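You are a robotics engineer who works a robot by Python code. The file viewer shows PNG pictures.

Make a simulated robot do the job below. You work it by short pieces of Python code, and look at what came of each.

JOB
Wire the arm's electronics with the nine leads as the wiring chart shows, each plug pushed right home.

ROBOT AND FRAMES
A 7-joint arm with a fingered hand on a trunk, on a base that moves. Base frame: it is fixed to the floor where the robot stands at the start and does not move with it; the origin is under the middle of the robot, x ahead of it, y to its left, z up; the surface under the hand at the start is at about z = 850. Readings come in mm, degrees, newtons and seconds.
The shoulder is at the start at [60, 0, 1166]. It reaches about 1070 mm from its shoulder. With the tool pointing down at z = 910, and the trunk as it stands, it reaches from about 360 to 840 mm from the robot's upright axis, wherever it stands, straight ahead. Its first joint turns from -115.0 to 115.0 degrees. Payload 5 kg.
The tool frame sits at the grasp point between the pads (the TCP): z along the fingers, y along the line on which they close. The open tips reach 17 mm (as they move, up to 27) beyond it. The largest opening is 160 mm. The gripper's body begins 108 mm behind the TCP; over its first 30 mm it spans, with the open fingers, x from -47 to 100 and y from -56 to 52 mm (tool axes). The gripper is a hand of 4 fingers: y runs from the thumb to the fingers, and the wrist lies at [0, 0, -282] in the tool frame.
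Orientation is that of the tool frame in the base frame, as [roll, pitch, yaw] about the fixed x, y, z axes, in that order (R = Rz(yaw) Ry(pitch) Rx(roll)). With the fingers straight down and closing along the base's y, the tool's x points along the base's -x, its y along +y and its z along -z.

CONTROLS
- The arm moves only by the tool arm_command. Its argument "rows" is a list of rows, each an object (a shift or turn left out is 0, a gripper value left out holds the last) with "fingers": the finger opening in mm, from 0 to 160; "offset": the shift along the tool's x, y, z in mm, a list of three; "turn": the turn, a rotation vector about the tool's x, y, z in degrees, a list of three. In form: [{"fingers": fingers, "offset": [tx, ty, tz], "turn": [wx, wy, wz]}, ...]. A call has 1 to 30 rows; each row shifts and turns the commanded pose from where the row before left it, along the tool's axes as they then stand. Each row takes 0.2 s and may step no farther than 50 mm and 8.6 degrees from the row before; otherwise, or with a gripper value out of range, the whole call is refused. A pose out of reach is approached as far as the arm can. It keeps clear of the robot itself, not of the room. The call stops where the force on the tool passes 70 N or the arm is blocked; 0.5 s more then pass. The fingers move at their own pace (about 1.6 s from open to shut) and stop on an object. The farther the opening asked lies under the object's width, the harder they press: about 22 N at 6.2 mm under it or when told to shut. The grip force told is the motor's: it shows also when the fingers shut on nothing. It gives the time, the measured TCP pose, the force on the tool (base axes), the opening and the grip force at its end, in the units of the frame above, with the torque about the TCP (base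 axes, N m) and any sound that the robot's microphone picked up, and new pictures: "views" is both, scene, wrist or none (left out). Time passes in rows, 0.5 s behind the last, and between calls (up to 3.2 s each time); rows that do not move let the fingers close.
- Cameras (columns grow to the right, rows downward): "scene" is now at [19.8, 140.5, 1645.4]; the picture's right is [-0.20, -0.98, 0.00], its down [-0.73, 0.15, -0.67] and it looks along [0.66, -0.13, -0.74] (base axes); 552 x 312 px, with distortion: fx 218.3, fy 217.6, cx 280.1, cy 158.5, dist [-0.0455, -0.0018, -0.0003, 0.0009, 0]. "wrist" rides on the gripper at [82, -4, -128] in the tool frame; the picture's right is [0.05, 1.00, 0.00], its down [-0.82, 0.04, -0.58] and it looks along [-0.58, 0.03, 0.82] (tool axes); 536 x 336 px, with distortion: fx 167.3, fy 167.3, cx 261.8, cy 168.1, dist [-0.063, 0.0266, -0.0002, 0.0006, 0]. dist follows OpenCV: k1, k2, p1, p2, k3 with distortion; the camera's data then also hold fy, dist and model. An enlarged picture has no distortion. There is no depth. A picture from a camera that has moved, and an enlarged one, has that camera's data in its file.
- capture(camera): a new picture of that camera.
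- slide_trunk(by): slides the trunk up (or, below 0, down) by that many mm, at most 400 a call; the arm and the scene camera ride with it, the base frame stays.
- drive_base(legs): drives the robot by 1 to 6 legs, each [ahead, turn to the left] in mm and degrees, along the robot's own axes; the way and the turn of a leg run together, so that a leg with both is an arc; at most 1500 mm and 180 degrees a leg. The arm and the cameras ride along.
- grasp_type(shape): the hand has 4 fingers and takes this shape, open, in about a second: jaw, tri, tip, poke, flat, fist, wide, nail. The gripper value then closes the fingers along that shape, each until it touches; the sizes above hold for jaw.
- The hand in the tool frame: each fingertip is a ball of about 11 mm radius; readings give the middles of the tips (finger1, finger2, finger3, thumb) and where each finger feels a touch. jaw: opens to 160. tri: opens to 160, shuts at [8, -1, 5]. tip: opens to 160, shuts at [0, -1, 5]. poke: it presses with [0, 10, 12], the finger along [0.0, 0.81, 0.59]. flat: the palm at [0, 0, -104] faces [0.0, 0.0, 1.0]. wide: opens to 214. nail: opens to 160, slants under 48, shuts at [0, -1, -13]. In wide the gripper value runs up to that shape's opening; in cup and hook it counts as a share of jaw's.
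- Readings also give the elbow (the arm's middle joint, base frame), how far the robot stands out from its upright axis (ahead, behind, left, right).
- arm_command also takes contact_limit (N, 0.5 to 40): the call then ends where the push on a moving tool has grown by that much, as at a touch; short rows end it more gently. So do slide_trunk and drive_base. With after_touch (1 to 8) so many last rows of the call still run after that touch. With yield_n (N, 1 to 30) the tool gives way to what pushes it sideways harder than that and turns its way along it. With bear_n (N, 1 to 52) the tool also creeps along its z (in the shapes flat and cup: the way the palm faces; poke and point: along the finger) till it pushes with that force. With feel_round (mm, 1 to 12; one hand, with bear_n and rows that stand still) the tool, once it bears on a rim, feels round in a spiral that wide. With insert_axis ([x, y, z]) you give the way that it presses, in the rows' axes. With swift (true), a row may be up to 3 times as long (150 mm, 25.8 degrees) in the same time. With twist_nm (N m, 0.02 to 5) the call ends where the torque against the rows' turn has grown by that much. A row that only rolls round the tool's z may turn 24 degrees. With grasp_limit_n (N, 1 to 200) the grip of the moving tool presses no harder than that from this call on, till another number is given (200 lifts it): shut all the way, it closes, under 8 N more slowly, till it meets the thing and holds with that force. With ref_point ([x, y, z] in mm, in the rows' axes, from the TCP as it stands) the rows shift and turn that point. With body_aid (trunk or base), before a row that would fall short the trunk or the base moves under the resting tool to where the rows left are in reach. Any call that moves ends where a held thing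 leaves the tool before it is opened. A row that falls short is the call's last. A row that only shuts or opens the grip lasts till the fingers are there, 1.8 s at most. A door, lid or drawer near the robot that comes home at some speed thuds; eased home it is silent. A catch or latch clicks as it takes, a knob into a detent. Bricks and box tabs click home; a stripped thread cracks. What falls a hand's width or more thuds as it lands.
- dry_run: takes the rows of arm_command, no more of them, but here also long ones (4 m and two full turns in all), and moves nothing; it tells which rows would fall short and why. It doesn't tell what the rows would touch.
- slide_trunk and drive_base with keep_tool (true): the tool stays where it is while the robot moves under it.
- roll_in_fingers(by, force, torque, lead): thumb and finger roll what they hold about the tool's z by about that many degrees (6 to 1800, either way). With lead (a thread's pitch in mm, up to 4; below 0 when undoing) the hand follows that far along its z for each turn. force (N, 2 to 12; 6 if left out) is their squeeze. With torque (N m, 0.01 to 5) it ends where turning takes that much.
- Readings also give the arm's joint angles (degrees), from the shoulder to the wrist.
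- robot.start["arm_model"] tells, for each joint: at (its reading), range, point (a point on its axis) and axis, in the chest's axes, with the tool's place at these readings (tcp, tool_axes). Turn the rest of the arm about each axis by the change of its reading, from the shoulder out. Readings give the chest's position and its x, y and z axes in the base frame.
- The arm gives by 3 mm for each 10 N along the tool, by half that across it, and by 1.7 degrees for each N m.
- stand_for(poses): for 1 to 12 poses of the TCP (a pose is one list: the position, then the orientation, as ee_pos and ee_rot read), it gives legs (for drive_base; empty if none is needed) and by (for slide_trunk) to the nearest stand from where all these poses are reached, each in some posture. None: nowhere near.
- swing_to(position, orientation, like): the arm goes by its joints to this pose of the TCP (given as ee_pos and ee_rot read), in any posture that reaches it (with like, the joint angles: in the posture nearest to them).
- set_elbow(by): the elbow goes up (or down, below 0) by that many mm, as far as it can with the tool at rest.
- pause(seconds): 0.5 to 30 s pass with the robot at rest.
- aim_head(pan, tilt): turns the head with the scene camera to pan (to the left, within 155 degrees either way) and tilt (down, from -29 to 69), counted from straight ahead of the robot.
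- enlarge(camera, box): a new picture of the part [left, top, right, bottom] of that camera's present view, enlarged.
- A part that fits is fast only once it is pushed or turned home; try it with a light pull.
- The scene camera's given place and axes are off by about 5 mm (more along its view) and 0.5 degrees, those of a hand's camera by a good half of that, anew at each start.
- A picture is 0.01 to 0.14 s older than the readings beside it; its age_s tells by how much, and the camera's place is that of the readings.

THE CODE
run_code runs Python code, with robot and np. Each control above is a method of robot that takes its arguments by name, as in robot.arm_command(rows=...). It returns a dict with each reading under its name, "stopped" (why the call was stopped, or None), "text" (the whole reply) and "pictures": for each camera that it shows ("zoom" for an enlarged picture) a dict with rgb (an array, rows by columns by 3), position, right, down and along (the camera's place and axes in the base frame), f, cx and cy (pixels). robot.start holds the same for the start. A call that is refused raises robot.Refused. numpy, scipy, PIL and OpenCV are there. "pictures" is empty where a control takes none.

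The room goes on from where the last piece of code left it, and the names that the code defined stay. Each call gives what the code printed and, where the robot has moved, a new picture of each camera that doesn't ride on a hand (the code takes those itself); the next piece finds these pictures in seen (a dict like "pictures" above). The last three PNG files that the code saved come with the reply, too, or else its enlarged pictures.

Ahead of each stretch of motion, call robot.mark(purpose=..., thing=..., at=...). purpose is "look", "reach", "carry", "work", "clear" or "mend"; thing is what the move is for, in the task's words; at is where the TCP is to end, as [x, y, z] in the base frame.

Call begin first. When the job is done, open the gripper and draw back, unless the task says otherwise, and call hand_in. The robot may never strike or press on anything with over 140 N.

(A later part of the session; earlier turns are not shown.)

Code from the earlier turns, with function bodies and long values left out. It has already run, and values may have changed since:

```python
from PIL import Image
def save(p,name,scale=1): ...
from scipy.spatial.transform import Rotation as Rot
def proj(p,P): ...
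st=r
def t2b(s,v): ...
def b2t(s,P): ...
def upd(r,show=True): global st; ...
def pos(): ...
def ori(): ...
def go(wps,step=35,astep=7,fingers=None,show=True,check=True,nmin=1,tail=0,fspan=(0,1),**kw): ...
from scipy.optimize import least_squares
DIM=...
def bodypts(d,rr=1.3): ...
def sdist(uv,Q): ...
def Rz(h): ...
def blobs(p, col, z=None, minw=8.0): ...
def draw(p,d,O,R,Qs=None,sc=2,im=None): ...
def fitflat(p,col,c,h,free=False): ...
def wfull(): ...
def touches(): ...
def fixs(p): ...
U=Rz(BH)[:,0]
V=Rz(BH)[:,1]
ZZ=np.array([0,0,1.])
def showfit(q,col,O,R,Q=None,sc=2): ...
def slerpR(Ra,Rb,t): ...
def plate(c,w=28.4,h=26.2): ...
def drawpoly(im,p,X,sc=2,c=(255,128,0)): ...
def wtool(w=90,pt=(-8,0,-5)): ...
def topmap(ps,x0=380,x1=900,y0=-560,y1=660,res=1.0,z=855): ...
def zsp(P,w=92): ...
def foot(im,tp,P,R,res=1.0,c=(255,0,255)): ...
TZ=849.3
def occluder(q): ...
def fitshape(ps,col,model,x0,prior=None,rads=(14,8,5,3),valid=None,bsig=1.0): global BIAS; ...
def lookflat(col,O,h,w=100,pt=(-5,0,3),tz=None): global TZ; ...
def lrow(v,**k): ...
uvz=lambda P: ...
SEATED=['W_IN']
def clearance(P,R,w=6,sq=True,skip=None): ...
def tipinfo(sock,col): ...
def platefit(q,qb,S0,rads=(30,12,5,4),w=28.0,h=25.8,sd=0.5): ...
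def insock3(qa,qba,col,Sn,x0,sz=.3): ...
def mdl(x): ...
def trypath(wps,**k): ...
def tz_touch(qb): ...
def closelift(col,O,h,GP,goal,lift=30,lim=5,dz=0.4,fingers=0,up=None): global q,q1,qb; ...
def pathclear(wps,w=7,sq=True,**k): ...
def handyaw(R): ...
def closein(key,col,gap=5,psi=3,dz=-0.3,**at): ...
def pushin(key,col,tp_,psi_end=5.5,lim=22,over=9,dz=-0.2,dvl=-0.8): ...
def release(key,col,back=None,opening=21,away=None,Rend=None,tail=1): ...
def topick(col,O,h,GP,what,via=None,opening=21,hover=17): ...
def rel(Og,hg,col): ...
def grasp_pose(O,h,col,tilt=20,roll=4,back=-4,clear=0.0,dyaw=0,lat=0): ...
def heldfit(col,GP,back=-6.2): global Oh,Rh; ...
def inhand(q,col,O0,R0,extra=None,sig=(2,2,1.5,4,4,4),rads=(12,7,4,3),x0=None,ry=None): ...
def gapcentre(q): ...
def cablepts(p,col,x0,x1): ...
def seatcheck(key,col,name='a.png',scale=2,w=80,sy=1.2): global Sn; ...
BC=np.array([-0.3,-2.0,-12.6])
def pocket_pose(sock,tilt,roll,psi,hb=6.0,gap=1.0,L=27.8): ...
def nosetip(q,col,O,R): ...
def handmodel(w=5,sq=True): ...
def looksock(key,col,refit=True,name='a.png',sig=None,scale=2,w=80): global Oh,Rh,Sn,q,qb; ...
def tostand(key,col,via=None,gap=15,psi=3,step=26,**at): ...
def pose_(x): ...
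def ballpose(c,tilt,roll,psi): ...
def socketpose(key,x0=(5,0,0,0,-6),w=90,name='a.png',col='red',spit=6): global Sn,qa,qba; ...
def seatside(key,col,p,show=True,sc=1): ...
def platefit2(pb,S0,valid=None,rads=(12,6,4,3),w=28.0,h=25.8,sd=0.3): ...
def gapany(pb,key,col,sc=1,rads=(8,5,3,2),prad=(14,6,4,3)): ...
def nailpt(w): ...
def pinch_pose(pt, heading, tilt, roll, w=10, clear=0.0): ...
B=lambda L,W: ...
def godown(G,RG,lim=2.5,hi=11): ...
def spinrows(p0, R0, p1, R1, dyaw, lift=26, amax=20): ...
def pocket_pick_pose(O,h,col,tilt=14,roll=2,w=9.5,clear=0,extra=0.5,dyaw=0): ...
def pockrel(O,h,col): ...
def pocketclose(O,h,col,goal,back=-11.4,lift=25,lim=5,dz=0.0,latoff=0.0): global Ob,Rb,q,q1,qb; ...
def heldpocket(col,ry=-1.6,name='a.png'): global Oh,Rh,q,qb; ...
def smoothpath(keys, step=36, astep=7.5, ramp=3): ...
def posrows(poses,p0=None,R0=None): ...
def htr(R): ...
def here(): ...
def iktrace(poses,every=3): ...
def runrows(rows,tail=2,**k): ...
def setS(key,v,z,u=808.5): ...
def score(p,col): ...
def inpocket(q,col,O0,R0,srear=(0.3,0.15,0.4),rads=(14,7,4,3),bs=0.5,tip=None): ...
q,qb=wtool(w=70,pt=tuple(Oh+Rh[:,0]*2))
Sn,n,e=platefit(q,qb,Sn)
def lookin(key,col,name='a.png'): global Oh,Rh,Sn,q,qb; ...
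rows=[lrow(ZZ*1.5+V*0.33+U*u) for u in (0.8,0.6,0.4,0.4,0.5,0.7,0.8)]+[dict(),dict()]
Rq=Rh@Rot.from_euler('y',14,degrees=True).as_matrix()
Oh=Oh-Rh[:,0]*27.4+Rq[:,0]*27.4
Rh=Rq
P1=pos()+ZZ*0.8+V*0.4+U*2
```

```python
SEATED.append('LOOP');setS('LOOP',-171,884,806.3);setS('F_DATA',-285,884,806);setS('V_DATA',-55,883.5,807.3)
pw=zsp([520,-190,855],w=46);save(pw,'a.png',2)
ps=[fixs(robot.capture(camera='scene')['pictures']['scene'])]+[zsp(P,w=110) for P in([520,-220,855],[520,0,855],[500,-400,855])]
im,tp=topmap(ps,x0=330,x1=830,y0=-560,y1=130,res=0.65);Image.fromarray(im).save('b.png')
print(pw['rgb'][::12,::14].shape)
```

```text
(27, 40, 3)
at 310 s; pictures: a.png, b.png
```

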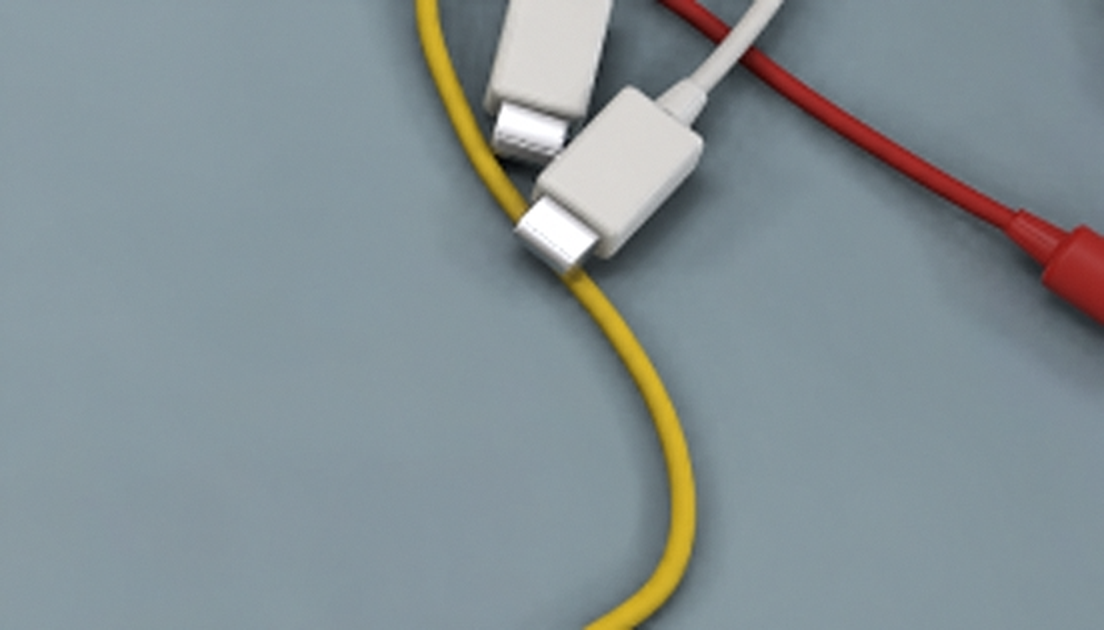

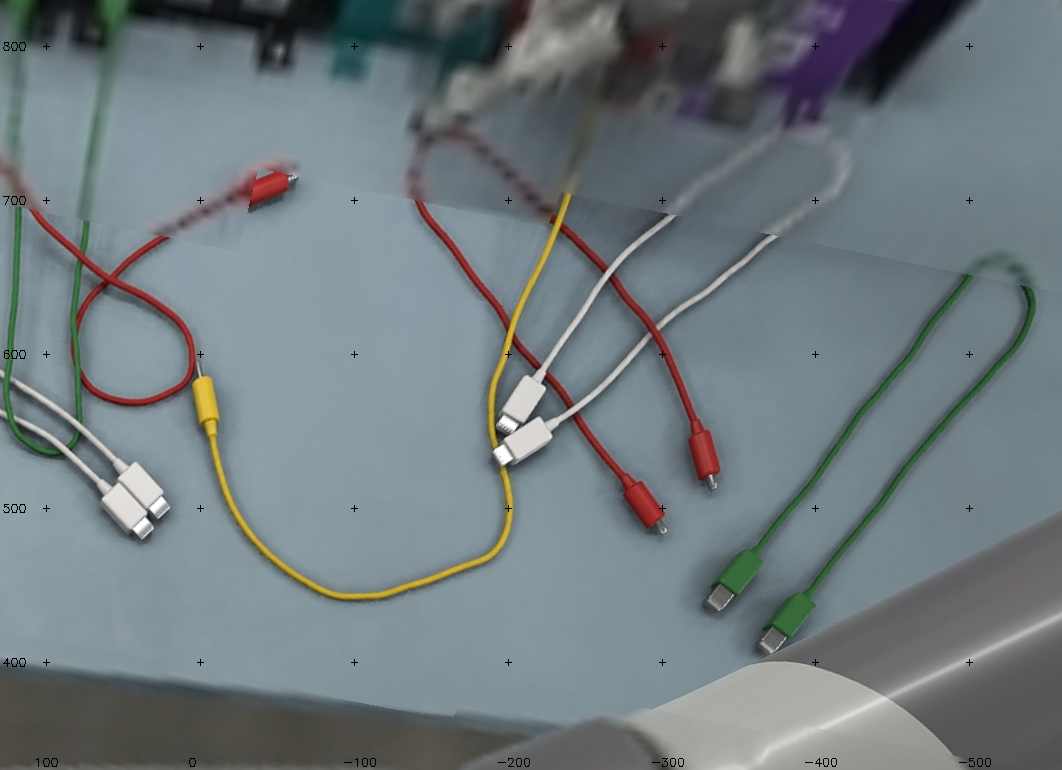

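```python
pt=np.array([618-2.5,-241-5.0]);P,R=pinch_pose(pt,-34,10,2,clear=20)
robot.mark(purpose='clear',thing='yellow plug seated in STOP RELAY LOOP',at=[float(v) for v in pos()-U*40+ZZ*25])
r=go([(pos()-U*7,None)],step=3.5,check=False,show=False);print('pull %.1f N'%np.dot(r['contact_force'],U),r.get('heard'))
upd(robot.arm_command(rows=[dict(fingers=9.5)]),False)
h0=here();poses=smoothpath([h0,(h0[0]-U*6+ZZ*22,*h0[1:]),(h0[0]-U*60+ZZ*30,-15,9,4),(P+ZZ*18,-34,10,2),(P,-34,10,2)],step=26,ramp=2)
print([clearance(p_,R_,w=9.5,sq=False) for p_,R_ in poses if clearance(p_,R_,w=9.5,sq=False)])
robot.mark(purpose='reach',thing='white lead, to lift its plug clear of the others',at=[float(v) for v in P-ZZ*20])
r=runrows(posrows(poses),tail=3)
qw,qwb=wtool(w=220,pt=(15,0,15));save(qw,'a.png',2)
im,tp=topmap([qwb],x0=520,x1=680,y0=-320,y1=-160,res=0.2,z=853);foot(im,tp,pos()-ZZ*20,ori(),res=0.2);Image.fromarray(im).save('b.png')
```

```text
pull 1.7 N None
[]
| t=314.2 ee_pos=[617.4, -247.4, 869.2] ee_rot=[177.9, 10.1, 145.6] contact_force=[-0.6, 0.0, -0.2] moment=[-0.01, 0.02, 0.02] gripper_width=8.2 finger_force=0.1 fingertips=[[30.2, 122.1, -12.9], [0.2, 14.6, -10.6], [-29.4, 123.0, -14.8], [0.6, -16.9, -13.8]] joint angles=[87.2, 72.0, 75.4, 119.5, -110.2, 73.7, -44.5]
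    {'mean force': [-0.09, -0.19, -0.22], "joints allow a turn about the tool's z of": [250.0, -130.0]}
at 314 s; pictures: scene, a.png, b.png
```

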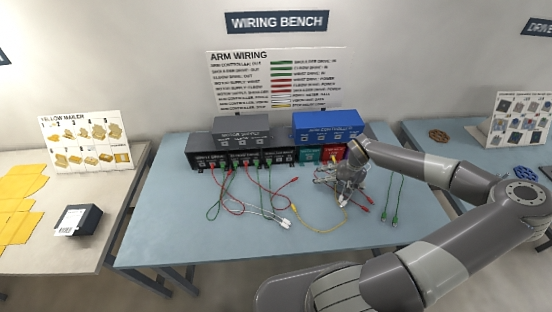

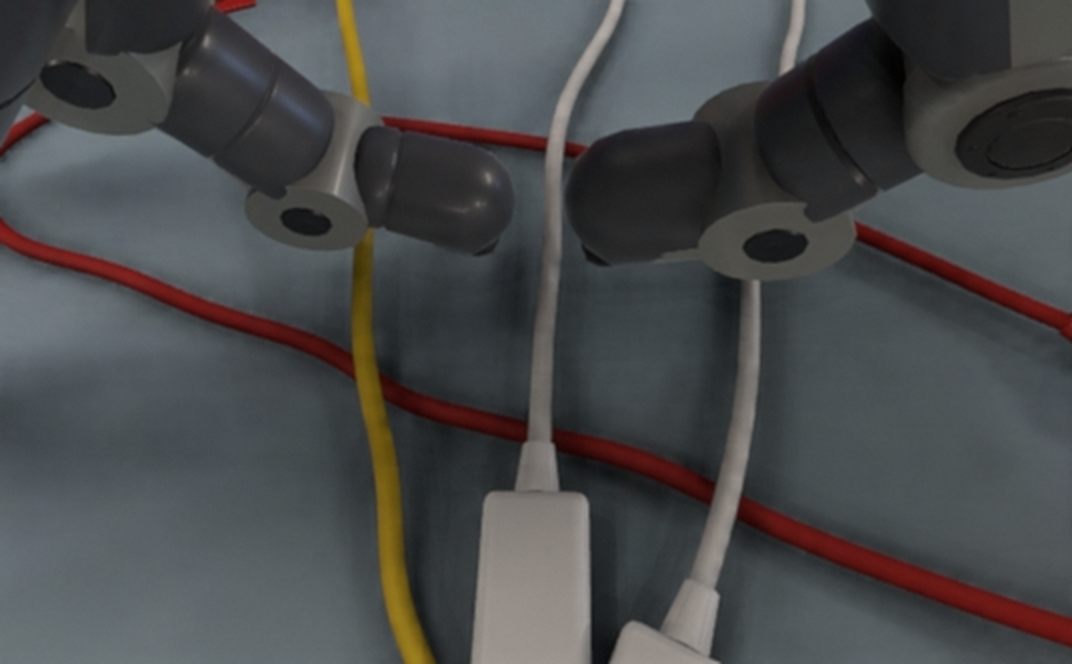

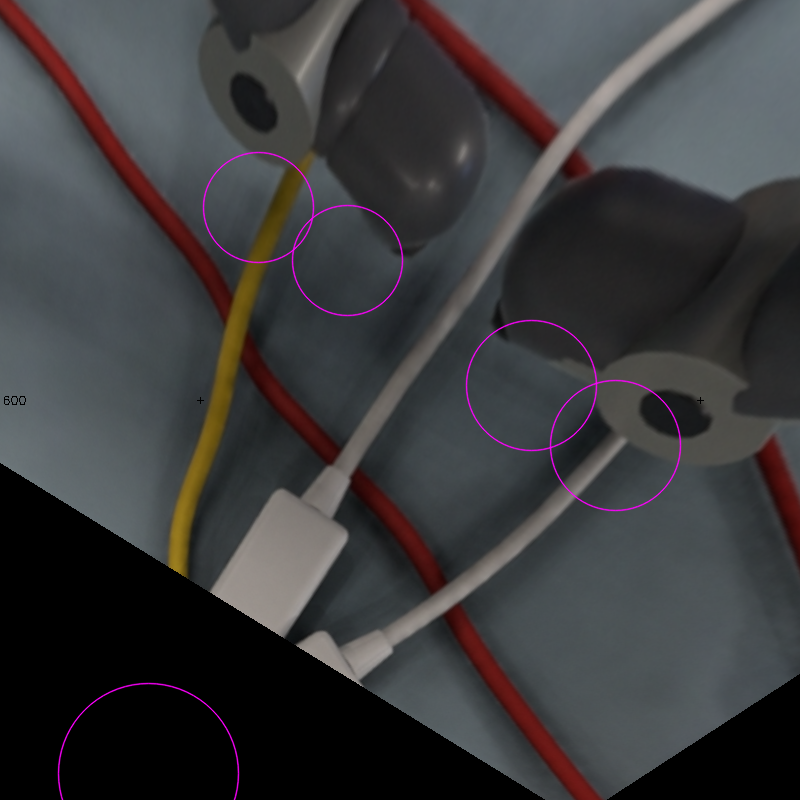

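```python
O0=np.array([557,-207,854.]);qy,qyb=wtool(w=130,pt=tuple(b2t(st,[565,-212,855])))
save(qy,'b.png',2)
x=least_squares(lambda x:0*x,[0]).x
im,tp=topmap([qyb],x0=525,x1=600,y0=-255,y1=-175,res=0.1,z=858.5);Image.fromarray(im).save('a.png')
print(score(qy,'white')[::20,::30].round(1))
```

```text
[[0.  0.  0.  0.  0.  1.2 1.2 1.2 0.  0.  0.  0.  0.  0.  0.  0.6 0.  0. ]
 [0.  0.  0.  0.  0.  1.2 0.  0.  1.2 1.2 1.2 0.  0.  0.  0.  0.7 0.  0. ]
 [0.  0.  0.  0.  0.  1.2 0.  0.  0.  0.5 0.  1.2 1.2 0.  0.  0.8 0.  0. ]
 [0.  0.  0.  0.  0.  1.2 0.  0.  0.  0.7 0.4 0.  0.  1.2 1.2 0.9 0.  0. ]
 [0.  0.  0.  0.  0.  1.2 0.  0.  0.8 0.8 0.8 0.  0.  0.  0.5 0.9 0.  0. ]
 [0.1 0.1 0.  0.1 0.  1.1 0.  0.  0.9 0.8 0.8 0.  0.  0.  0.  0.  1.2 1.2]
 [0.1 0.1 0.1 0.1 0.  0.5 0.  0.  0.9 0.9 0.9 0.  0.  0.  0.7 0.  0.  1.2]
 [0.2 0.1 0.2 0.1 0.1 0.  0.  0.  0.9 0.9 0.9 0.  0.  0.  0.9 0.  0.1 0. ]
 [0.2 0.1 0.2 0.2 0.1 0.  0.7 0.  0.9 0.9 0.9 0.  0.  0.  1.  0.  0.1 0.1]
 [0.2 0.2 0.2 0.2 0.1 0.  1.2 0.  1.  0.9 0.9 0.  0.5 0.6 0.9 0.  0.1 0.1]
 [0.2 0.2 0.2 0.2 0.2 0.1 1.2 0.  1.  1.  0.9 0.  0.9 0.9 0.8 0.  0.1 0.1]
 [0.2 0.2 0.2 0.2 0.2 0.2 1.2 0.  1.  1.  1.  0.  1.  0.9 1.  0.  0.1 0.1]
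 [0.3 0.2 0.2 0.2 0.2 0.1 0.  1.2 0.7 0.6 0.6 0.  1.  1.  0.9 0.3 0.1 0.1]
 [0.2 0.2 0.2 0.2 0.2 0.2 0.1 1.2 0.3 0.6 0.6 0.9 1.  1.  1.  0.  0.1 0.1]
 [0.2 0.2 0.2 0.2 0.2 0.2 0.1 1.2 0.9 0.5 0.4 1.  1.  1.  1.  0.  0.1 0.1]
 [0.3 0.2 0.2 0.3 0.2 0.2 0.1 0.5 0.8 0.5 0.2 1.  1.  1.  1.  0.  0.1 0.1]
 [0.3 0.2 0.2 0.2 0.2 0.2 0.1 0.  1.2 0.  0.  1.  1.  1.  1.  0.  0.1 0.2]]
at 314 s; pictures: b.png, a.png
```

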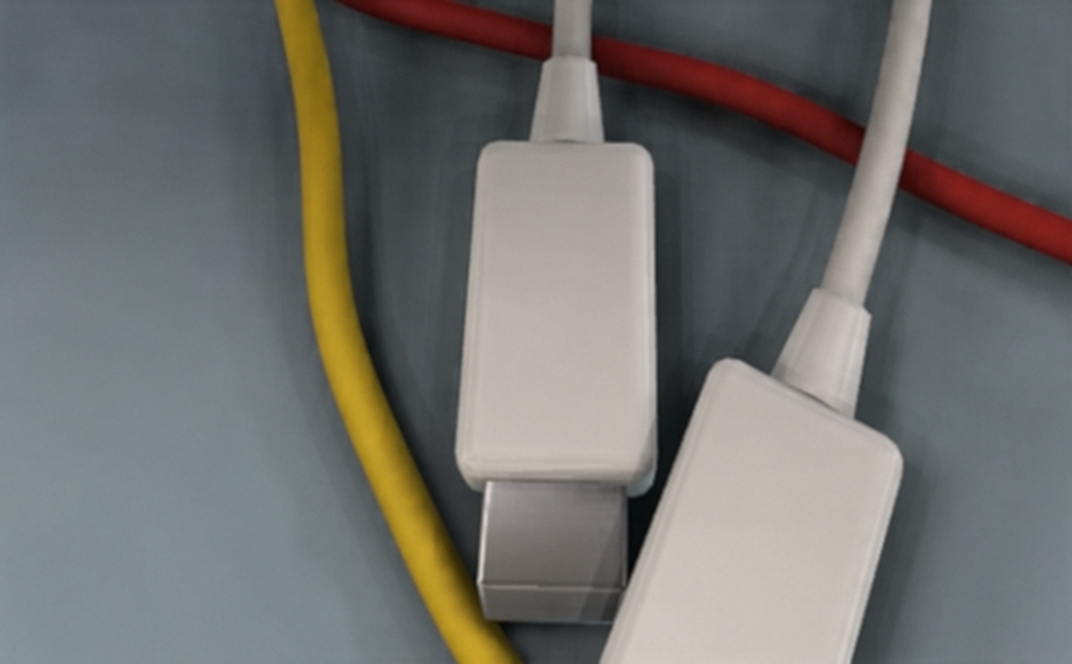

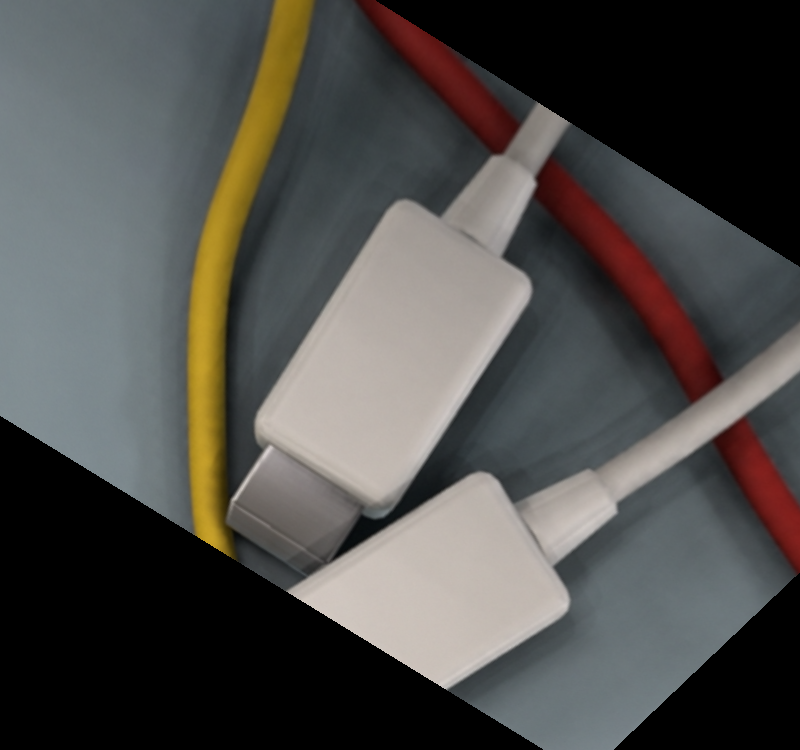

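```python
DIM['white'].update(L=27.4,W=16.3,H=8.5,n=11,nw=11.4,nh=4.6,taper=3,cham=0.8)
G,RG=pinch_pose([612.3,-246.3],-34,10,2,w=8.5)
godown(G,RG,lim=3)
qw,qwb=wtool(w=130,pt=(10,0,0));save(qw,'a.png',2)
```

```text
| t=316.8 ee_pos=[615.8, -244.9, 848.5] ee_rot=[178.0, 10.1, 145.7] contact_force=[0.4, 0.3, 3.1] moment=[0.03, -0.01, -0.03] gripper_width=9.7 finger_force=0.0 fingertips=[[30.2, 122.1, -12.9], [0.0, 15.4, -12.0], [-29.4, 123.0, -14.8], [0.6, -16.9, -13.8]] joint angles=[86.5, 73.0, 73.2, 119.8, -112.0, 72.2, -42.6]
    {'touch': [None, [5.9, 8.0, -1.9], None, [7.8, -10.3, -2.0]], "joints allow a turn about the tool's z of": [240.0, -130.0]}
[None, array([ 615.2, -234.9,  849.6]), None, array([ 603.4, -249. ,  848.7])]
at 317 s; pictures: scene, a.png
```

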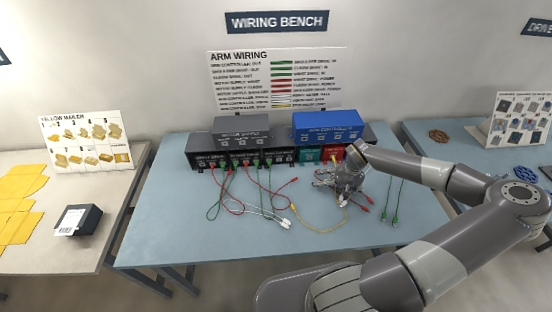

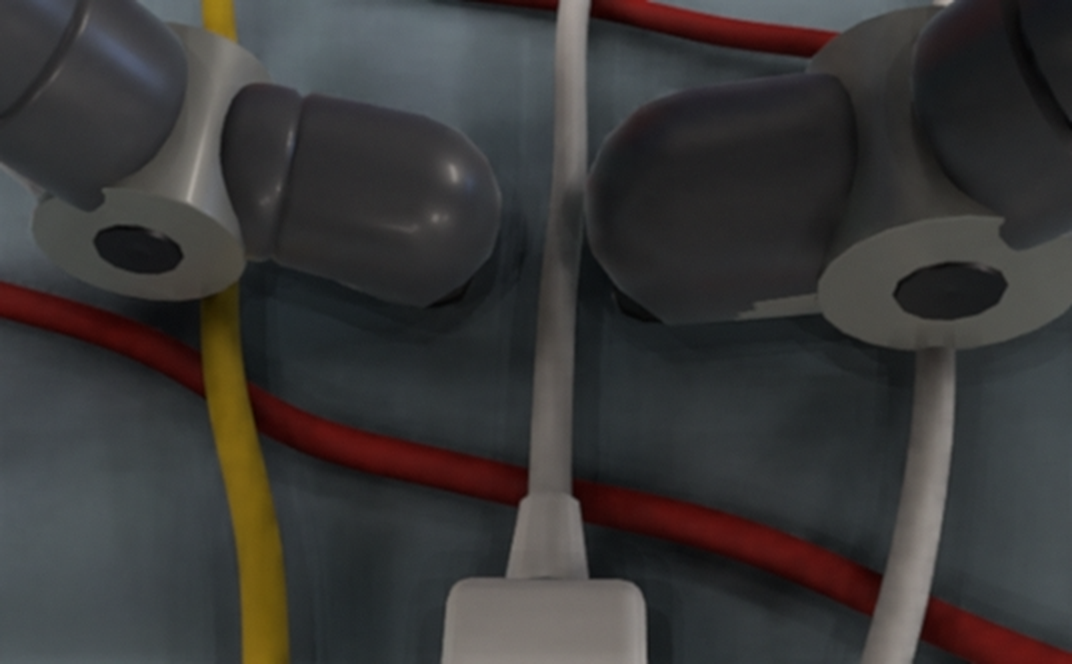

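```python
upd(robot.arm_command(rows=[lrow(ZZ*0.8-Rz(-34)[:,1]*1.0),dict(fingers=0)],grasp_limit_n=5))
robot.mark(purpose='carry',thing='white plug to free bench before FORCE METER',at=[600.,-385.,860.])
r=go([(pos()+ZZ*55,None)],step=14,check=False,tail=1)
qw,qwb=wtool(w=220,pt=(30,0,15));save(qw,'a.png',2);save(zsp([590,-240,870],w=70),'b.png',2)
```

```text
| t=317.7 ee_pos=[615.0, -246.0, 850.1] ee_rot=[178.0, 10.1, 145.7] contact_force=[0.0, 1.5, 4.7] moment=[0.0, 0.01, 0.0] gripper_width=0.1 finger_force=0.1 fingertips=[[29.2, 122.5, -13.8], [0.3, 9.1, -11.3], [-29.4, 123.0, -14.8], [0.1, -11.5, -13.7]] joint angles=[86.7, 73.0, 73.3, 119.9, -111.9, 72.1, -42.7]
    {'touch': [None, [6.2, 1.6, -0.9], None, [7.4, -3.8, -2.0]], "joints allow a turn about the tool's z of": [240.0, -130.0]}
| t=319.5 ee_pos=[613.3, -245.3, 903.2] ee_rot=[178.0, 10.0, 145.6] contact_force=[-1.0, 0.0, -0.5] moment=[0.02, -0.02, 0.0] gripper_width=0.1 finger_force=2.8 fingertips=[[29.1, 109.6, -2.6], [0.3, 9.1, -11.3], [-30.3, 110.4, -4.2], [0.1, -11.5, -13.7]] joint angles=[88.9, 69.4, 79.3, 120.4, -107.0, 76.1, -46.6]
    {"joints allow a turn about the tool's z of": [250.0, -120.0]}
at 320 s; pictures: scene, a.png, b.png
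```

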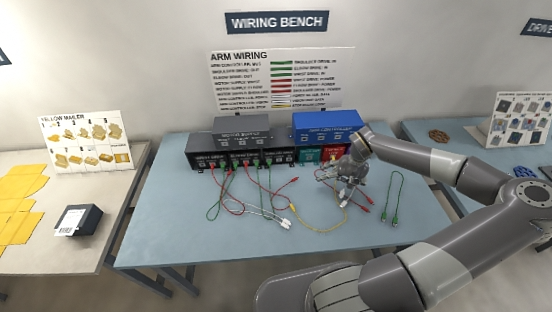

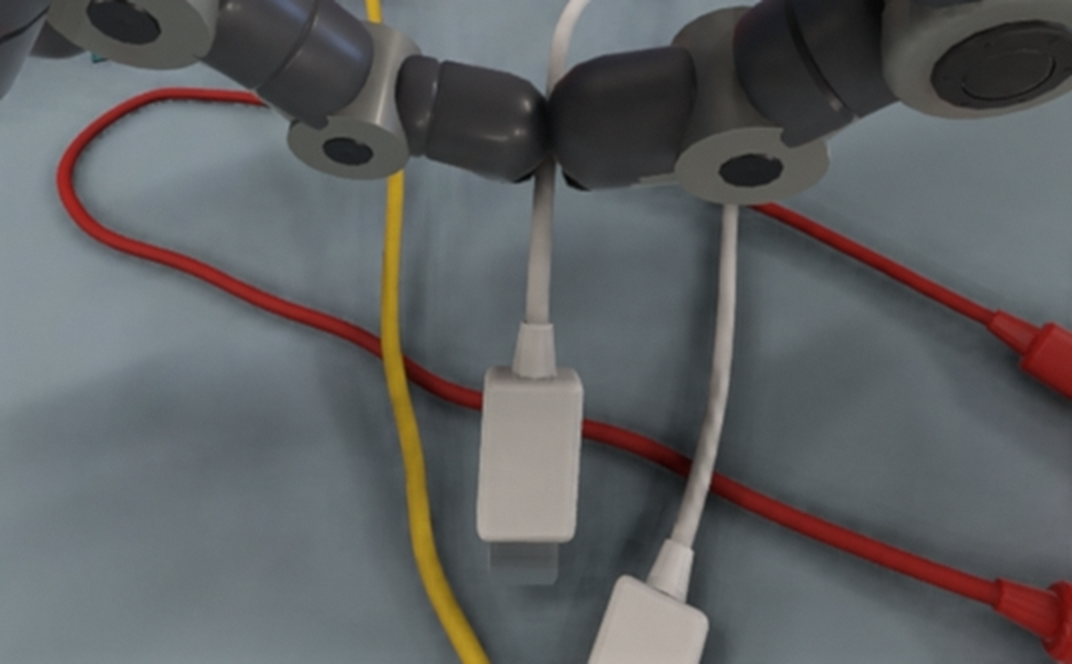

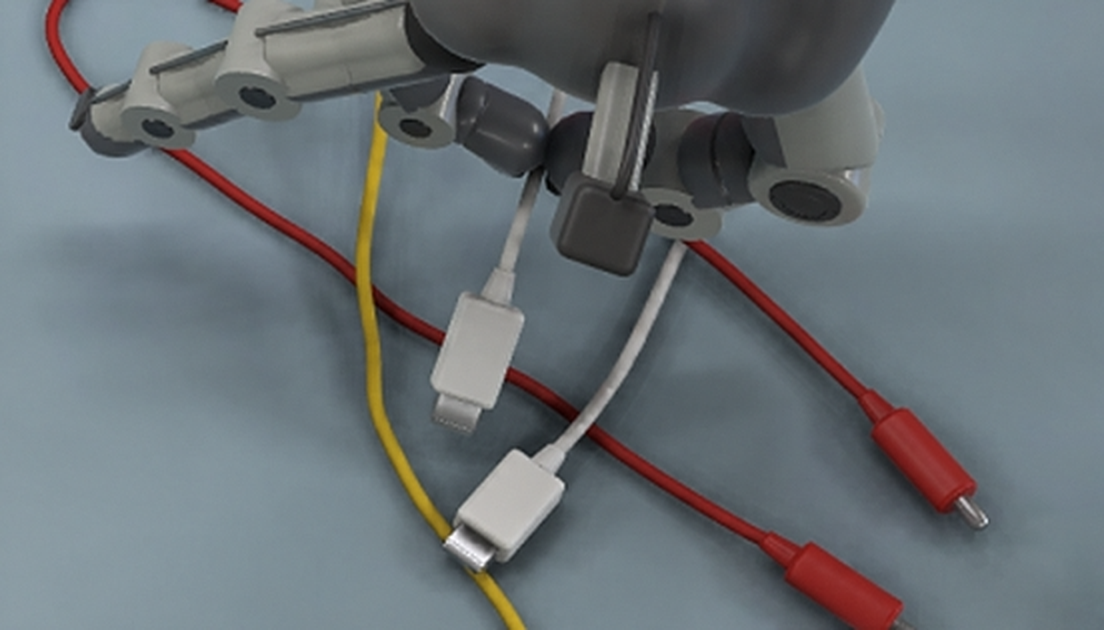

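```python
Pd,Rd=pinch_pose([563,-383],-182,8,6,w=0,clear=7);print(clearance(Pd,Rd,w=0,sq='now'))
h0=here();poses=smoothpath([h0,(h0[0]+[-15,-50,12],-85,8,3),(Pd+[14,10,62],-160,8,5),(Pd+[10,0,35],-182,8,6),(Pd,-182,8,6)],step=18,astep=8.2,ramp=2)
iktrace(poses,6);print([clearance(p_,R_,w=0,sq='now') for p_,R_ in poses if clearance(p_,R_,w=0,sq='now')])
rows=posrows(poses);d=robot.dry_run(rows=rows[:30])['text'];print(len(rows),d[:60]);assert 'every row' in d
r=runrows(rows,tail=0)
upd(robot.arm_command(rows=[dict(fingers=9.5)]))
qw,qwb=wtool(w=220,pt=(30,0,5));save(qw,'a.png',2);save(zsp([600,-380,860],w=110),'b.png',2)
```

```text
{}
0 [ 614. -249.  904.] [  89.   69.   79.  120. -107.   76.  -44.] 0.0
6 [ 600. -294.  914.] [  89.   70.   80.  116. -109.   85.   -7.] 0.0
12 [ 584. -344.  917.] [  89.   71.   79.  108. -111.   94.   30.] 0.0
18 [ 570. -384.  891.] [  88.   76.   77.  100. -114.  102.   68.] 0.0
21 [ 561. -385.  857.] [  88.   79.   75.  100. -116.  100.   72.] 0.0
[]
22 every row is in reach
fingertips at the last pose, as now be
| t=325.3 ee_pos=[561.2, -384.9, 857.4] ee_rot=[174.2, 8.0, -3.0] contact_force=[-0.2, -0.4, -0.4] moment=[0.03, -0.03, 0.04] gripper_width=0.1 finger_force=3.1 fingertips=[[29.7, 108.8, -3.3], [-0.6, 8.0, -11.3], [-29.6, 108.9, -3.6], [-0.3, -12.8, -12.8]] joint angles=[88.1, 78.0, 74.8, 100.2, -114.9, 99.0, 72.4]
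    {"joints allow a turn about the tool's z of": [120.0, -250.0]}
| t=326.3 ee_pos=[561.2, -385.1, 857.2] ee_rot=[174.2, 8.0, -3.0] contact_force=[-1.0, 0.3, -0.3] moment=[-0.02, 0.01, 0.02] gripper_width=9.0 finger_force=0.0 fingertips=[[29.9, 124.3, -14.1], [-0.4, 14.6, -10.6], [-30.3, 123.4, -15.3], [-0.1, -17.9, -13.6]] joint angles=[88.1, 78.0, 74.8, 100.2, -114.9, 99.0, 72.3]
    {'mean force': [-0.4, -0.04, 0.03], "joints allow a turn about the tool's z of": [120.0, -250.0]}
at 326 s; pictures: scene, a.png, b.png
```

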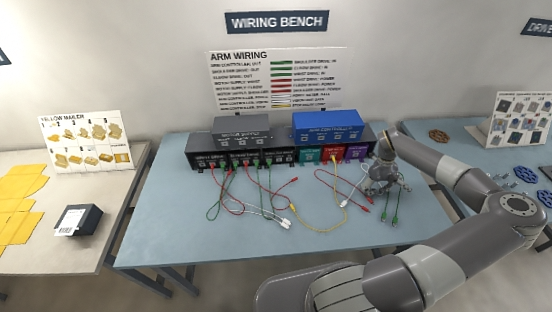

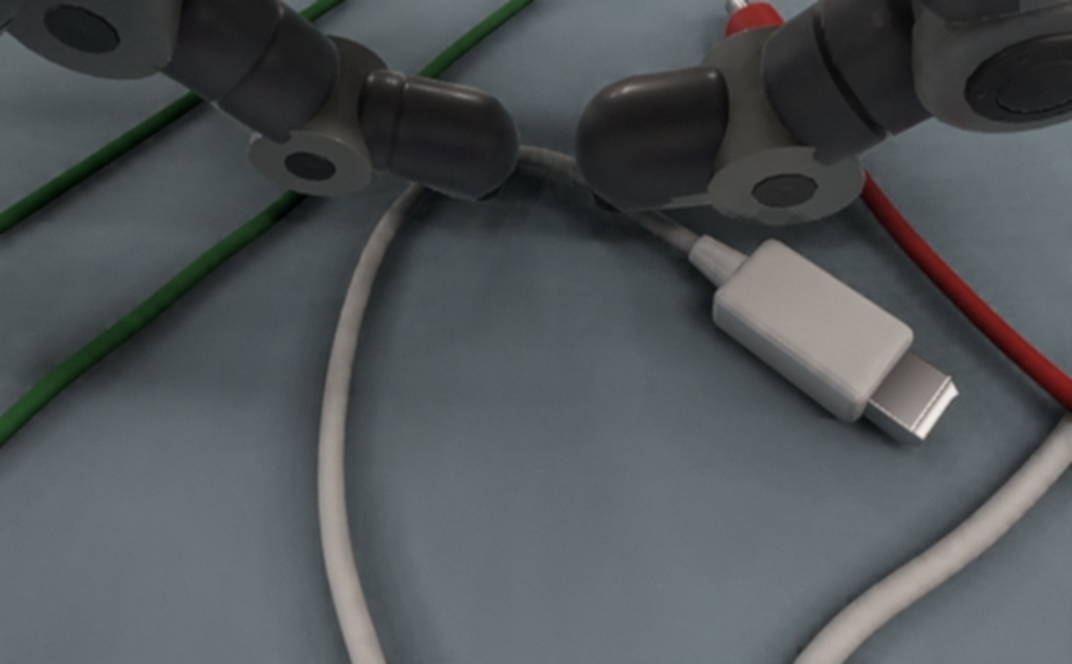

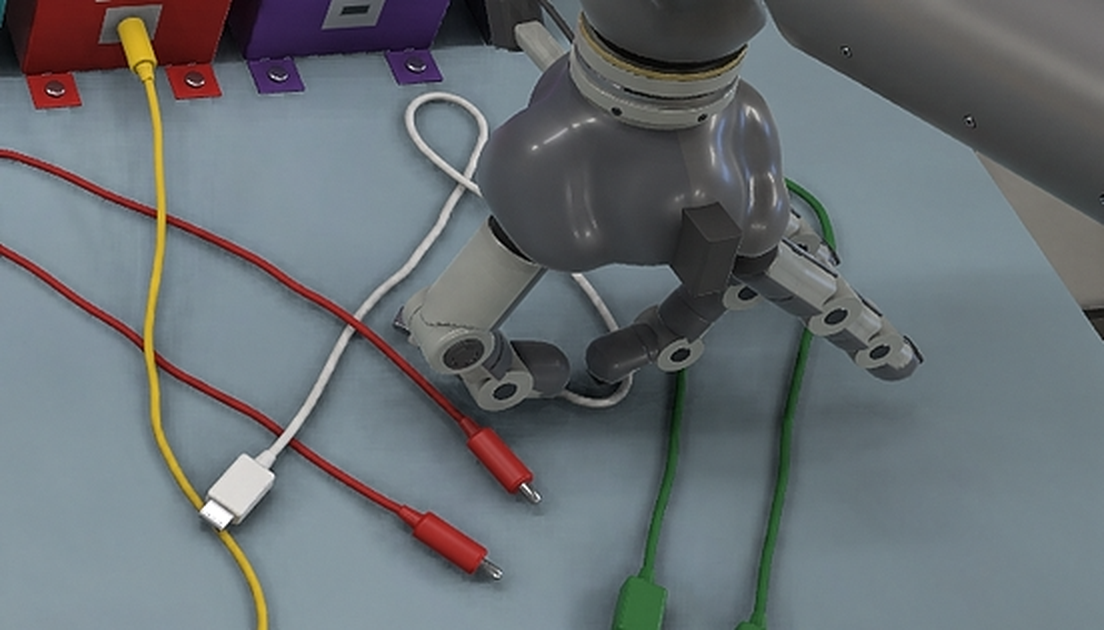

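```python
def score(p,col):
    I=p['rgb'].astype(float);R,G,B=I[...,0],I[...,1],I[...,2];S=I.sum(2)+40
    if col=='green': s=(G-np.maximum((R+B)/2,B))/S/0.14
    elif col=='red': s=(R-(G+B)/2)/S/0.30
    elif col=='yellow': s=(np.minimum(R,G*1.1)-B)/S/0.25
    else:
        s=((R-B)/S+0.04)/0.06*0.5+(S-400)/300*0.5;sat=(I.max(2)-I.min(2))/S;s=s*np.clip((0.16-sat)/0.06,0,1)
    return np.clip(s,0,1.2)
qy,qyb=wtool(w=110,pt=tuple(b2t(st,[592,-345,854])))
B=lambda L,W,H:bodypts(dict(DIM['white'],L=L,W=W,H=H))
c,hh=min(blobs(qyb,'white'),key=lambda b:np.linalg.norm(b[0]-[592,-345]));print(c,hh);hh=48
o=c+Rz(hh)[:2,0]*9
x,Qs,e=fitshape([qyb],'white',lambda x:B(*x[3:])@Rz(x[2]).T+[x[0],x[1],TZ+x[5]/2],[o[0],o[1],hh,27.4,16.3,8.5],prior=lambda x:[(x[3]-27.4)/.3,(x[4]-16.3)/.3,(x[5]-8.5)/2],rads=(25,14,8,4,3),valid=occluder(qy),bsig=0.3);print(x.round(2),e,BIAS)
Oy=np.array([x[0],x[1],TZ+x[5]/2]);d=dict(DIM['white'],L=x[3],W=x[4],H=x[5])
Image.fromarray(draw(qyb,d,Oy,Rz(x[2]),sc=2)).save('a.png');save(qyb,'c.png',2)
wf=wfull();im,tp=topmap([fixs(robot.capture(camera='scene')['pictures']['scene']),wf,qwb],x0=470,x1=700,y0=-470,y1=-220,res=0.3,z=853)
p_=zsp([540,-330,856],w=50)
for c,hh in blobs(p_,'red'): print(fitflat(p_,'red',c,hh)[:2])
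G,RG=pocket_pick_pose(Oy,x[2],'white',tilt=9,roll=1.5);foot(im,tp,G,RG,res=0.3);Image.fromarray(im).save('b.png')
```

```text
[ 594.05 -337.86] -135.28418944396626
[ 603.05 -328.16   44.29   28.35   15.87    5.14] 0.1788637083818426 0.1556595275592915
(array([ 520.57, -330.94,  855.7 ]), np.float64(-164.8063320820951))
(array([ 490.22, -296.08,  855.7 ]), np.float64(-144.5873629728355))
at 326 s; pictures: a.png, c.png, b.png
```

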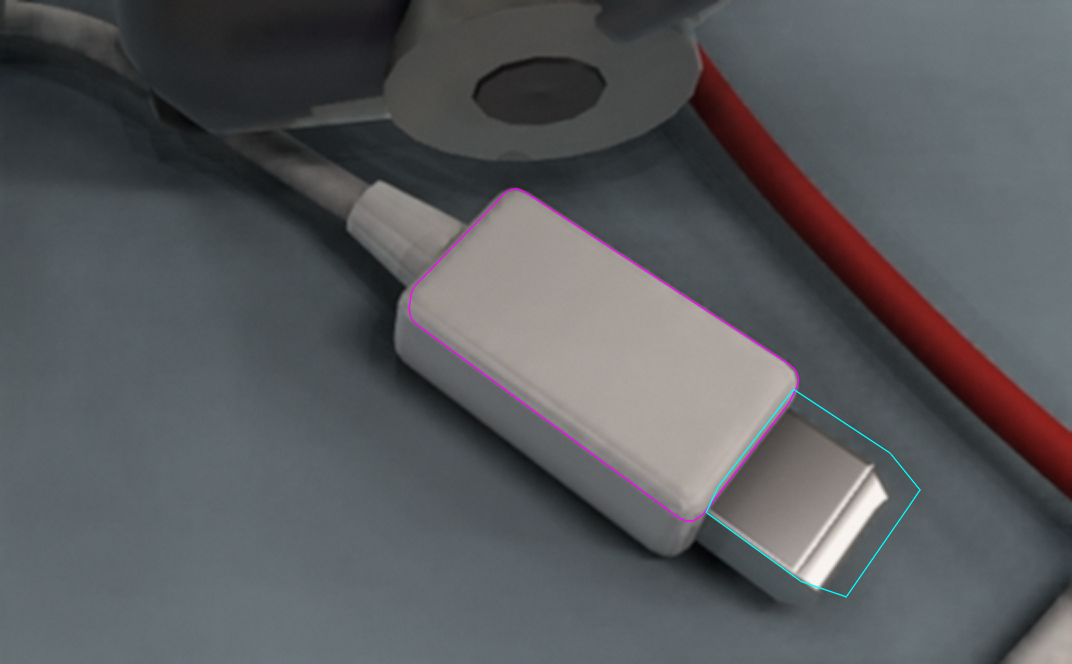

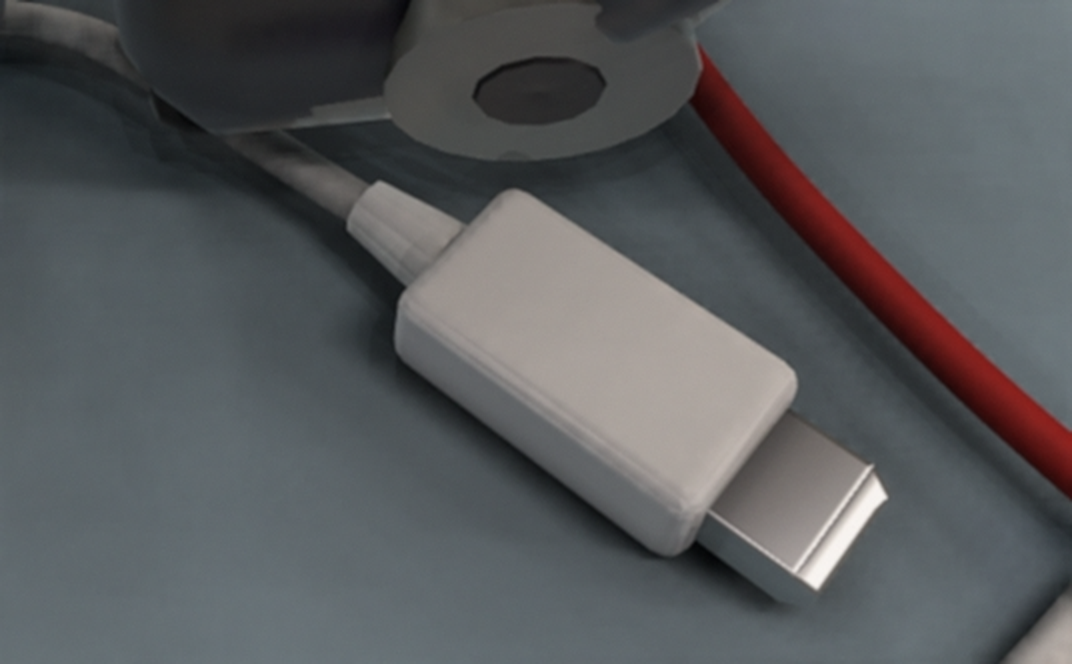

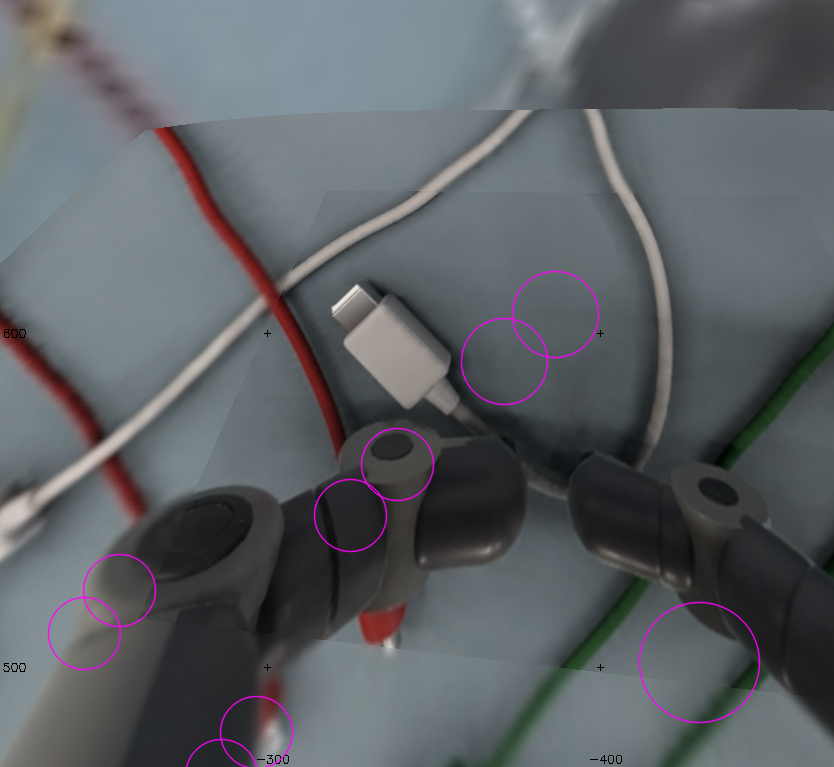

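```python
sil=np.array([(530,196),(650,278),(780,366),(405,362),(530,455),(655,550),(500,194),(455,240),(410,287),(395,330),(797,385),(789,408),(693,543)],float)
sil=(sil+.5)/2-.5
def npts(x):
    L,W,H,nw,nh,n1,n,cw,ch=x[3:]
    return np.array([(n1,nw/2,nh/2),(n1,-nw/2,nh/2),(n,nw/2-cw,nh/2-ch),(n,-nw/2+cw,nh/2-ch),(0,-nw/2,nh/2),(0,nw/2,nh/2),(n1,-nw/2,-nh/2)])
obs=(np.array([(872,465),(795,571),(887,497),(817,590),(708,512),(790,411),(778,603)],float)+.5)/2-.5
def f(x):
    O=np.array([x[0],x[1],TZ+x[5]/2]);R=Rz(x[2])
    return np.r_[sdist(proj(qyb,B(*x[3:6])@R.T+O),sil),((proj(qyb,npts(x)@R.T+O)-obs)*np.array([1,1,1,1,.4,.4,1])[:,None]).ravel(),(x[10]-0.5)/1,(x[11]-1)/1]
s=least_squares(f,[603,-328,44,27.4,16.3,8.5,11.4,4.6,8,11,.5,1]);print(s.x.round(2),np.abs(s.fun).max())
x=s.x;DIM['white'].update(L=x[3],W=x[4],H=x[5],nw=x[6],nh=x[7],n=x[9],taper=x[9]-x[8],cham=0.8)
Oy=np.array([x[0],x[1],TZ+x[5]/2]);hy=x[2]
Image.fromarray(draw(qyb,DIM['white'],Oy,Rz(hy),sc=2)).save('a.png')
```

```text
[ 605.98 -330.17   43.93   27.88   16.25    9.34   11.36    5.62    6.94    8.76    0.66    1.47] 1.2781851004777565
at 326 s; pictures: a.png
```

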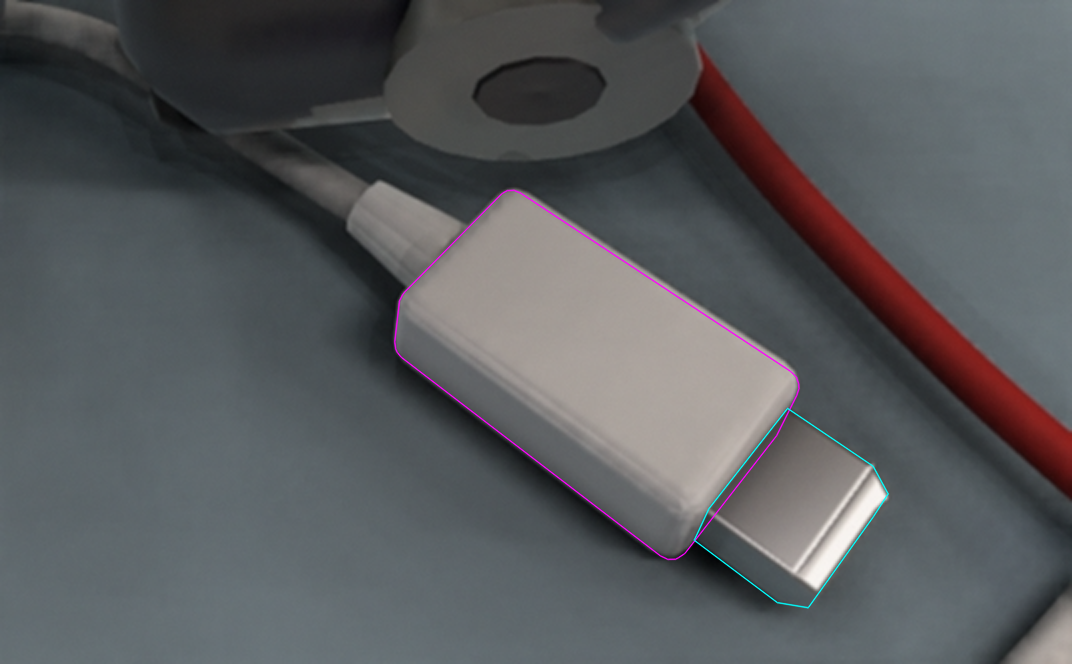

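```python
W2B=(Oy.copy(),hy);DIM['white'].update(L=27.7,W=16.3,H=9.3,nw=11.4,nh=5.5,n=8.8,taper=1.8,cham=1.0)
O=np.array([520.57-2.5,-330.94-5,855.7]);h=-164.8
G,RG=pocket_pick_pose(O,h,'red',tilt=17,roll=3.5,clear=17)
robot.mark(purpose='reach',thing='red plug for SHOULDER POWER',at=[float(v) for v in G-ZZ*17])
r=go([(pos()+ZZ*16,None),(G*0.6+pos()*0.4+ZZ*14,slerpR(ori(),RG,0.6)),(G,RG)],step=14,astep=7,tail=3)
O,h,im=lookflat('red',O,h,w=130,pt=(-10,0,5));Image.fromarray(im).resize((1072,672)).save('a.png');print(pockrel(O,h,'red'))
wf=wfull();save(wf,'b.png',2)
```

```text
| t=328.4 ee_pos=[552.8, -328.6, 867.5] ee_rot=[176.5, 17.2, 14.2] contact_force=[-0.7, 0.0, -0.3] moment=[0.0, -0.01, 0.01] gripper_width=9.5 finger_force=0.1 fingertips=[[30.3, 123.6, -15.3], [-0.4, 14.6, -10.6], [-30.3, 123.4, -15.3], [-0.1, -17.9, -13.6]] joint angles=[81.5, 74.1, 72.0, 103.7, -113.5, 104.9, 60.4]
    {'mean force': [-0.15, -0.05, -0.19], "joints allow a turn about the tool's z of": [140.0, -230.0]}
plug [ 518.07 -337.08  855.7 ] -164.0 e 0.26 bias -0.9 back,lat,nailh [-12.1   0.2  16.1]
[-12.1   0.2  24.8]
at 328 s; pictures: scene, a.png, b.png
```

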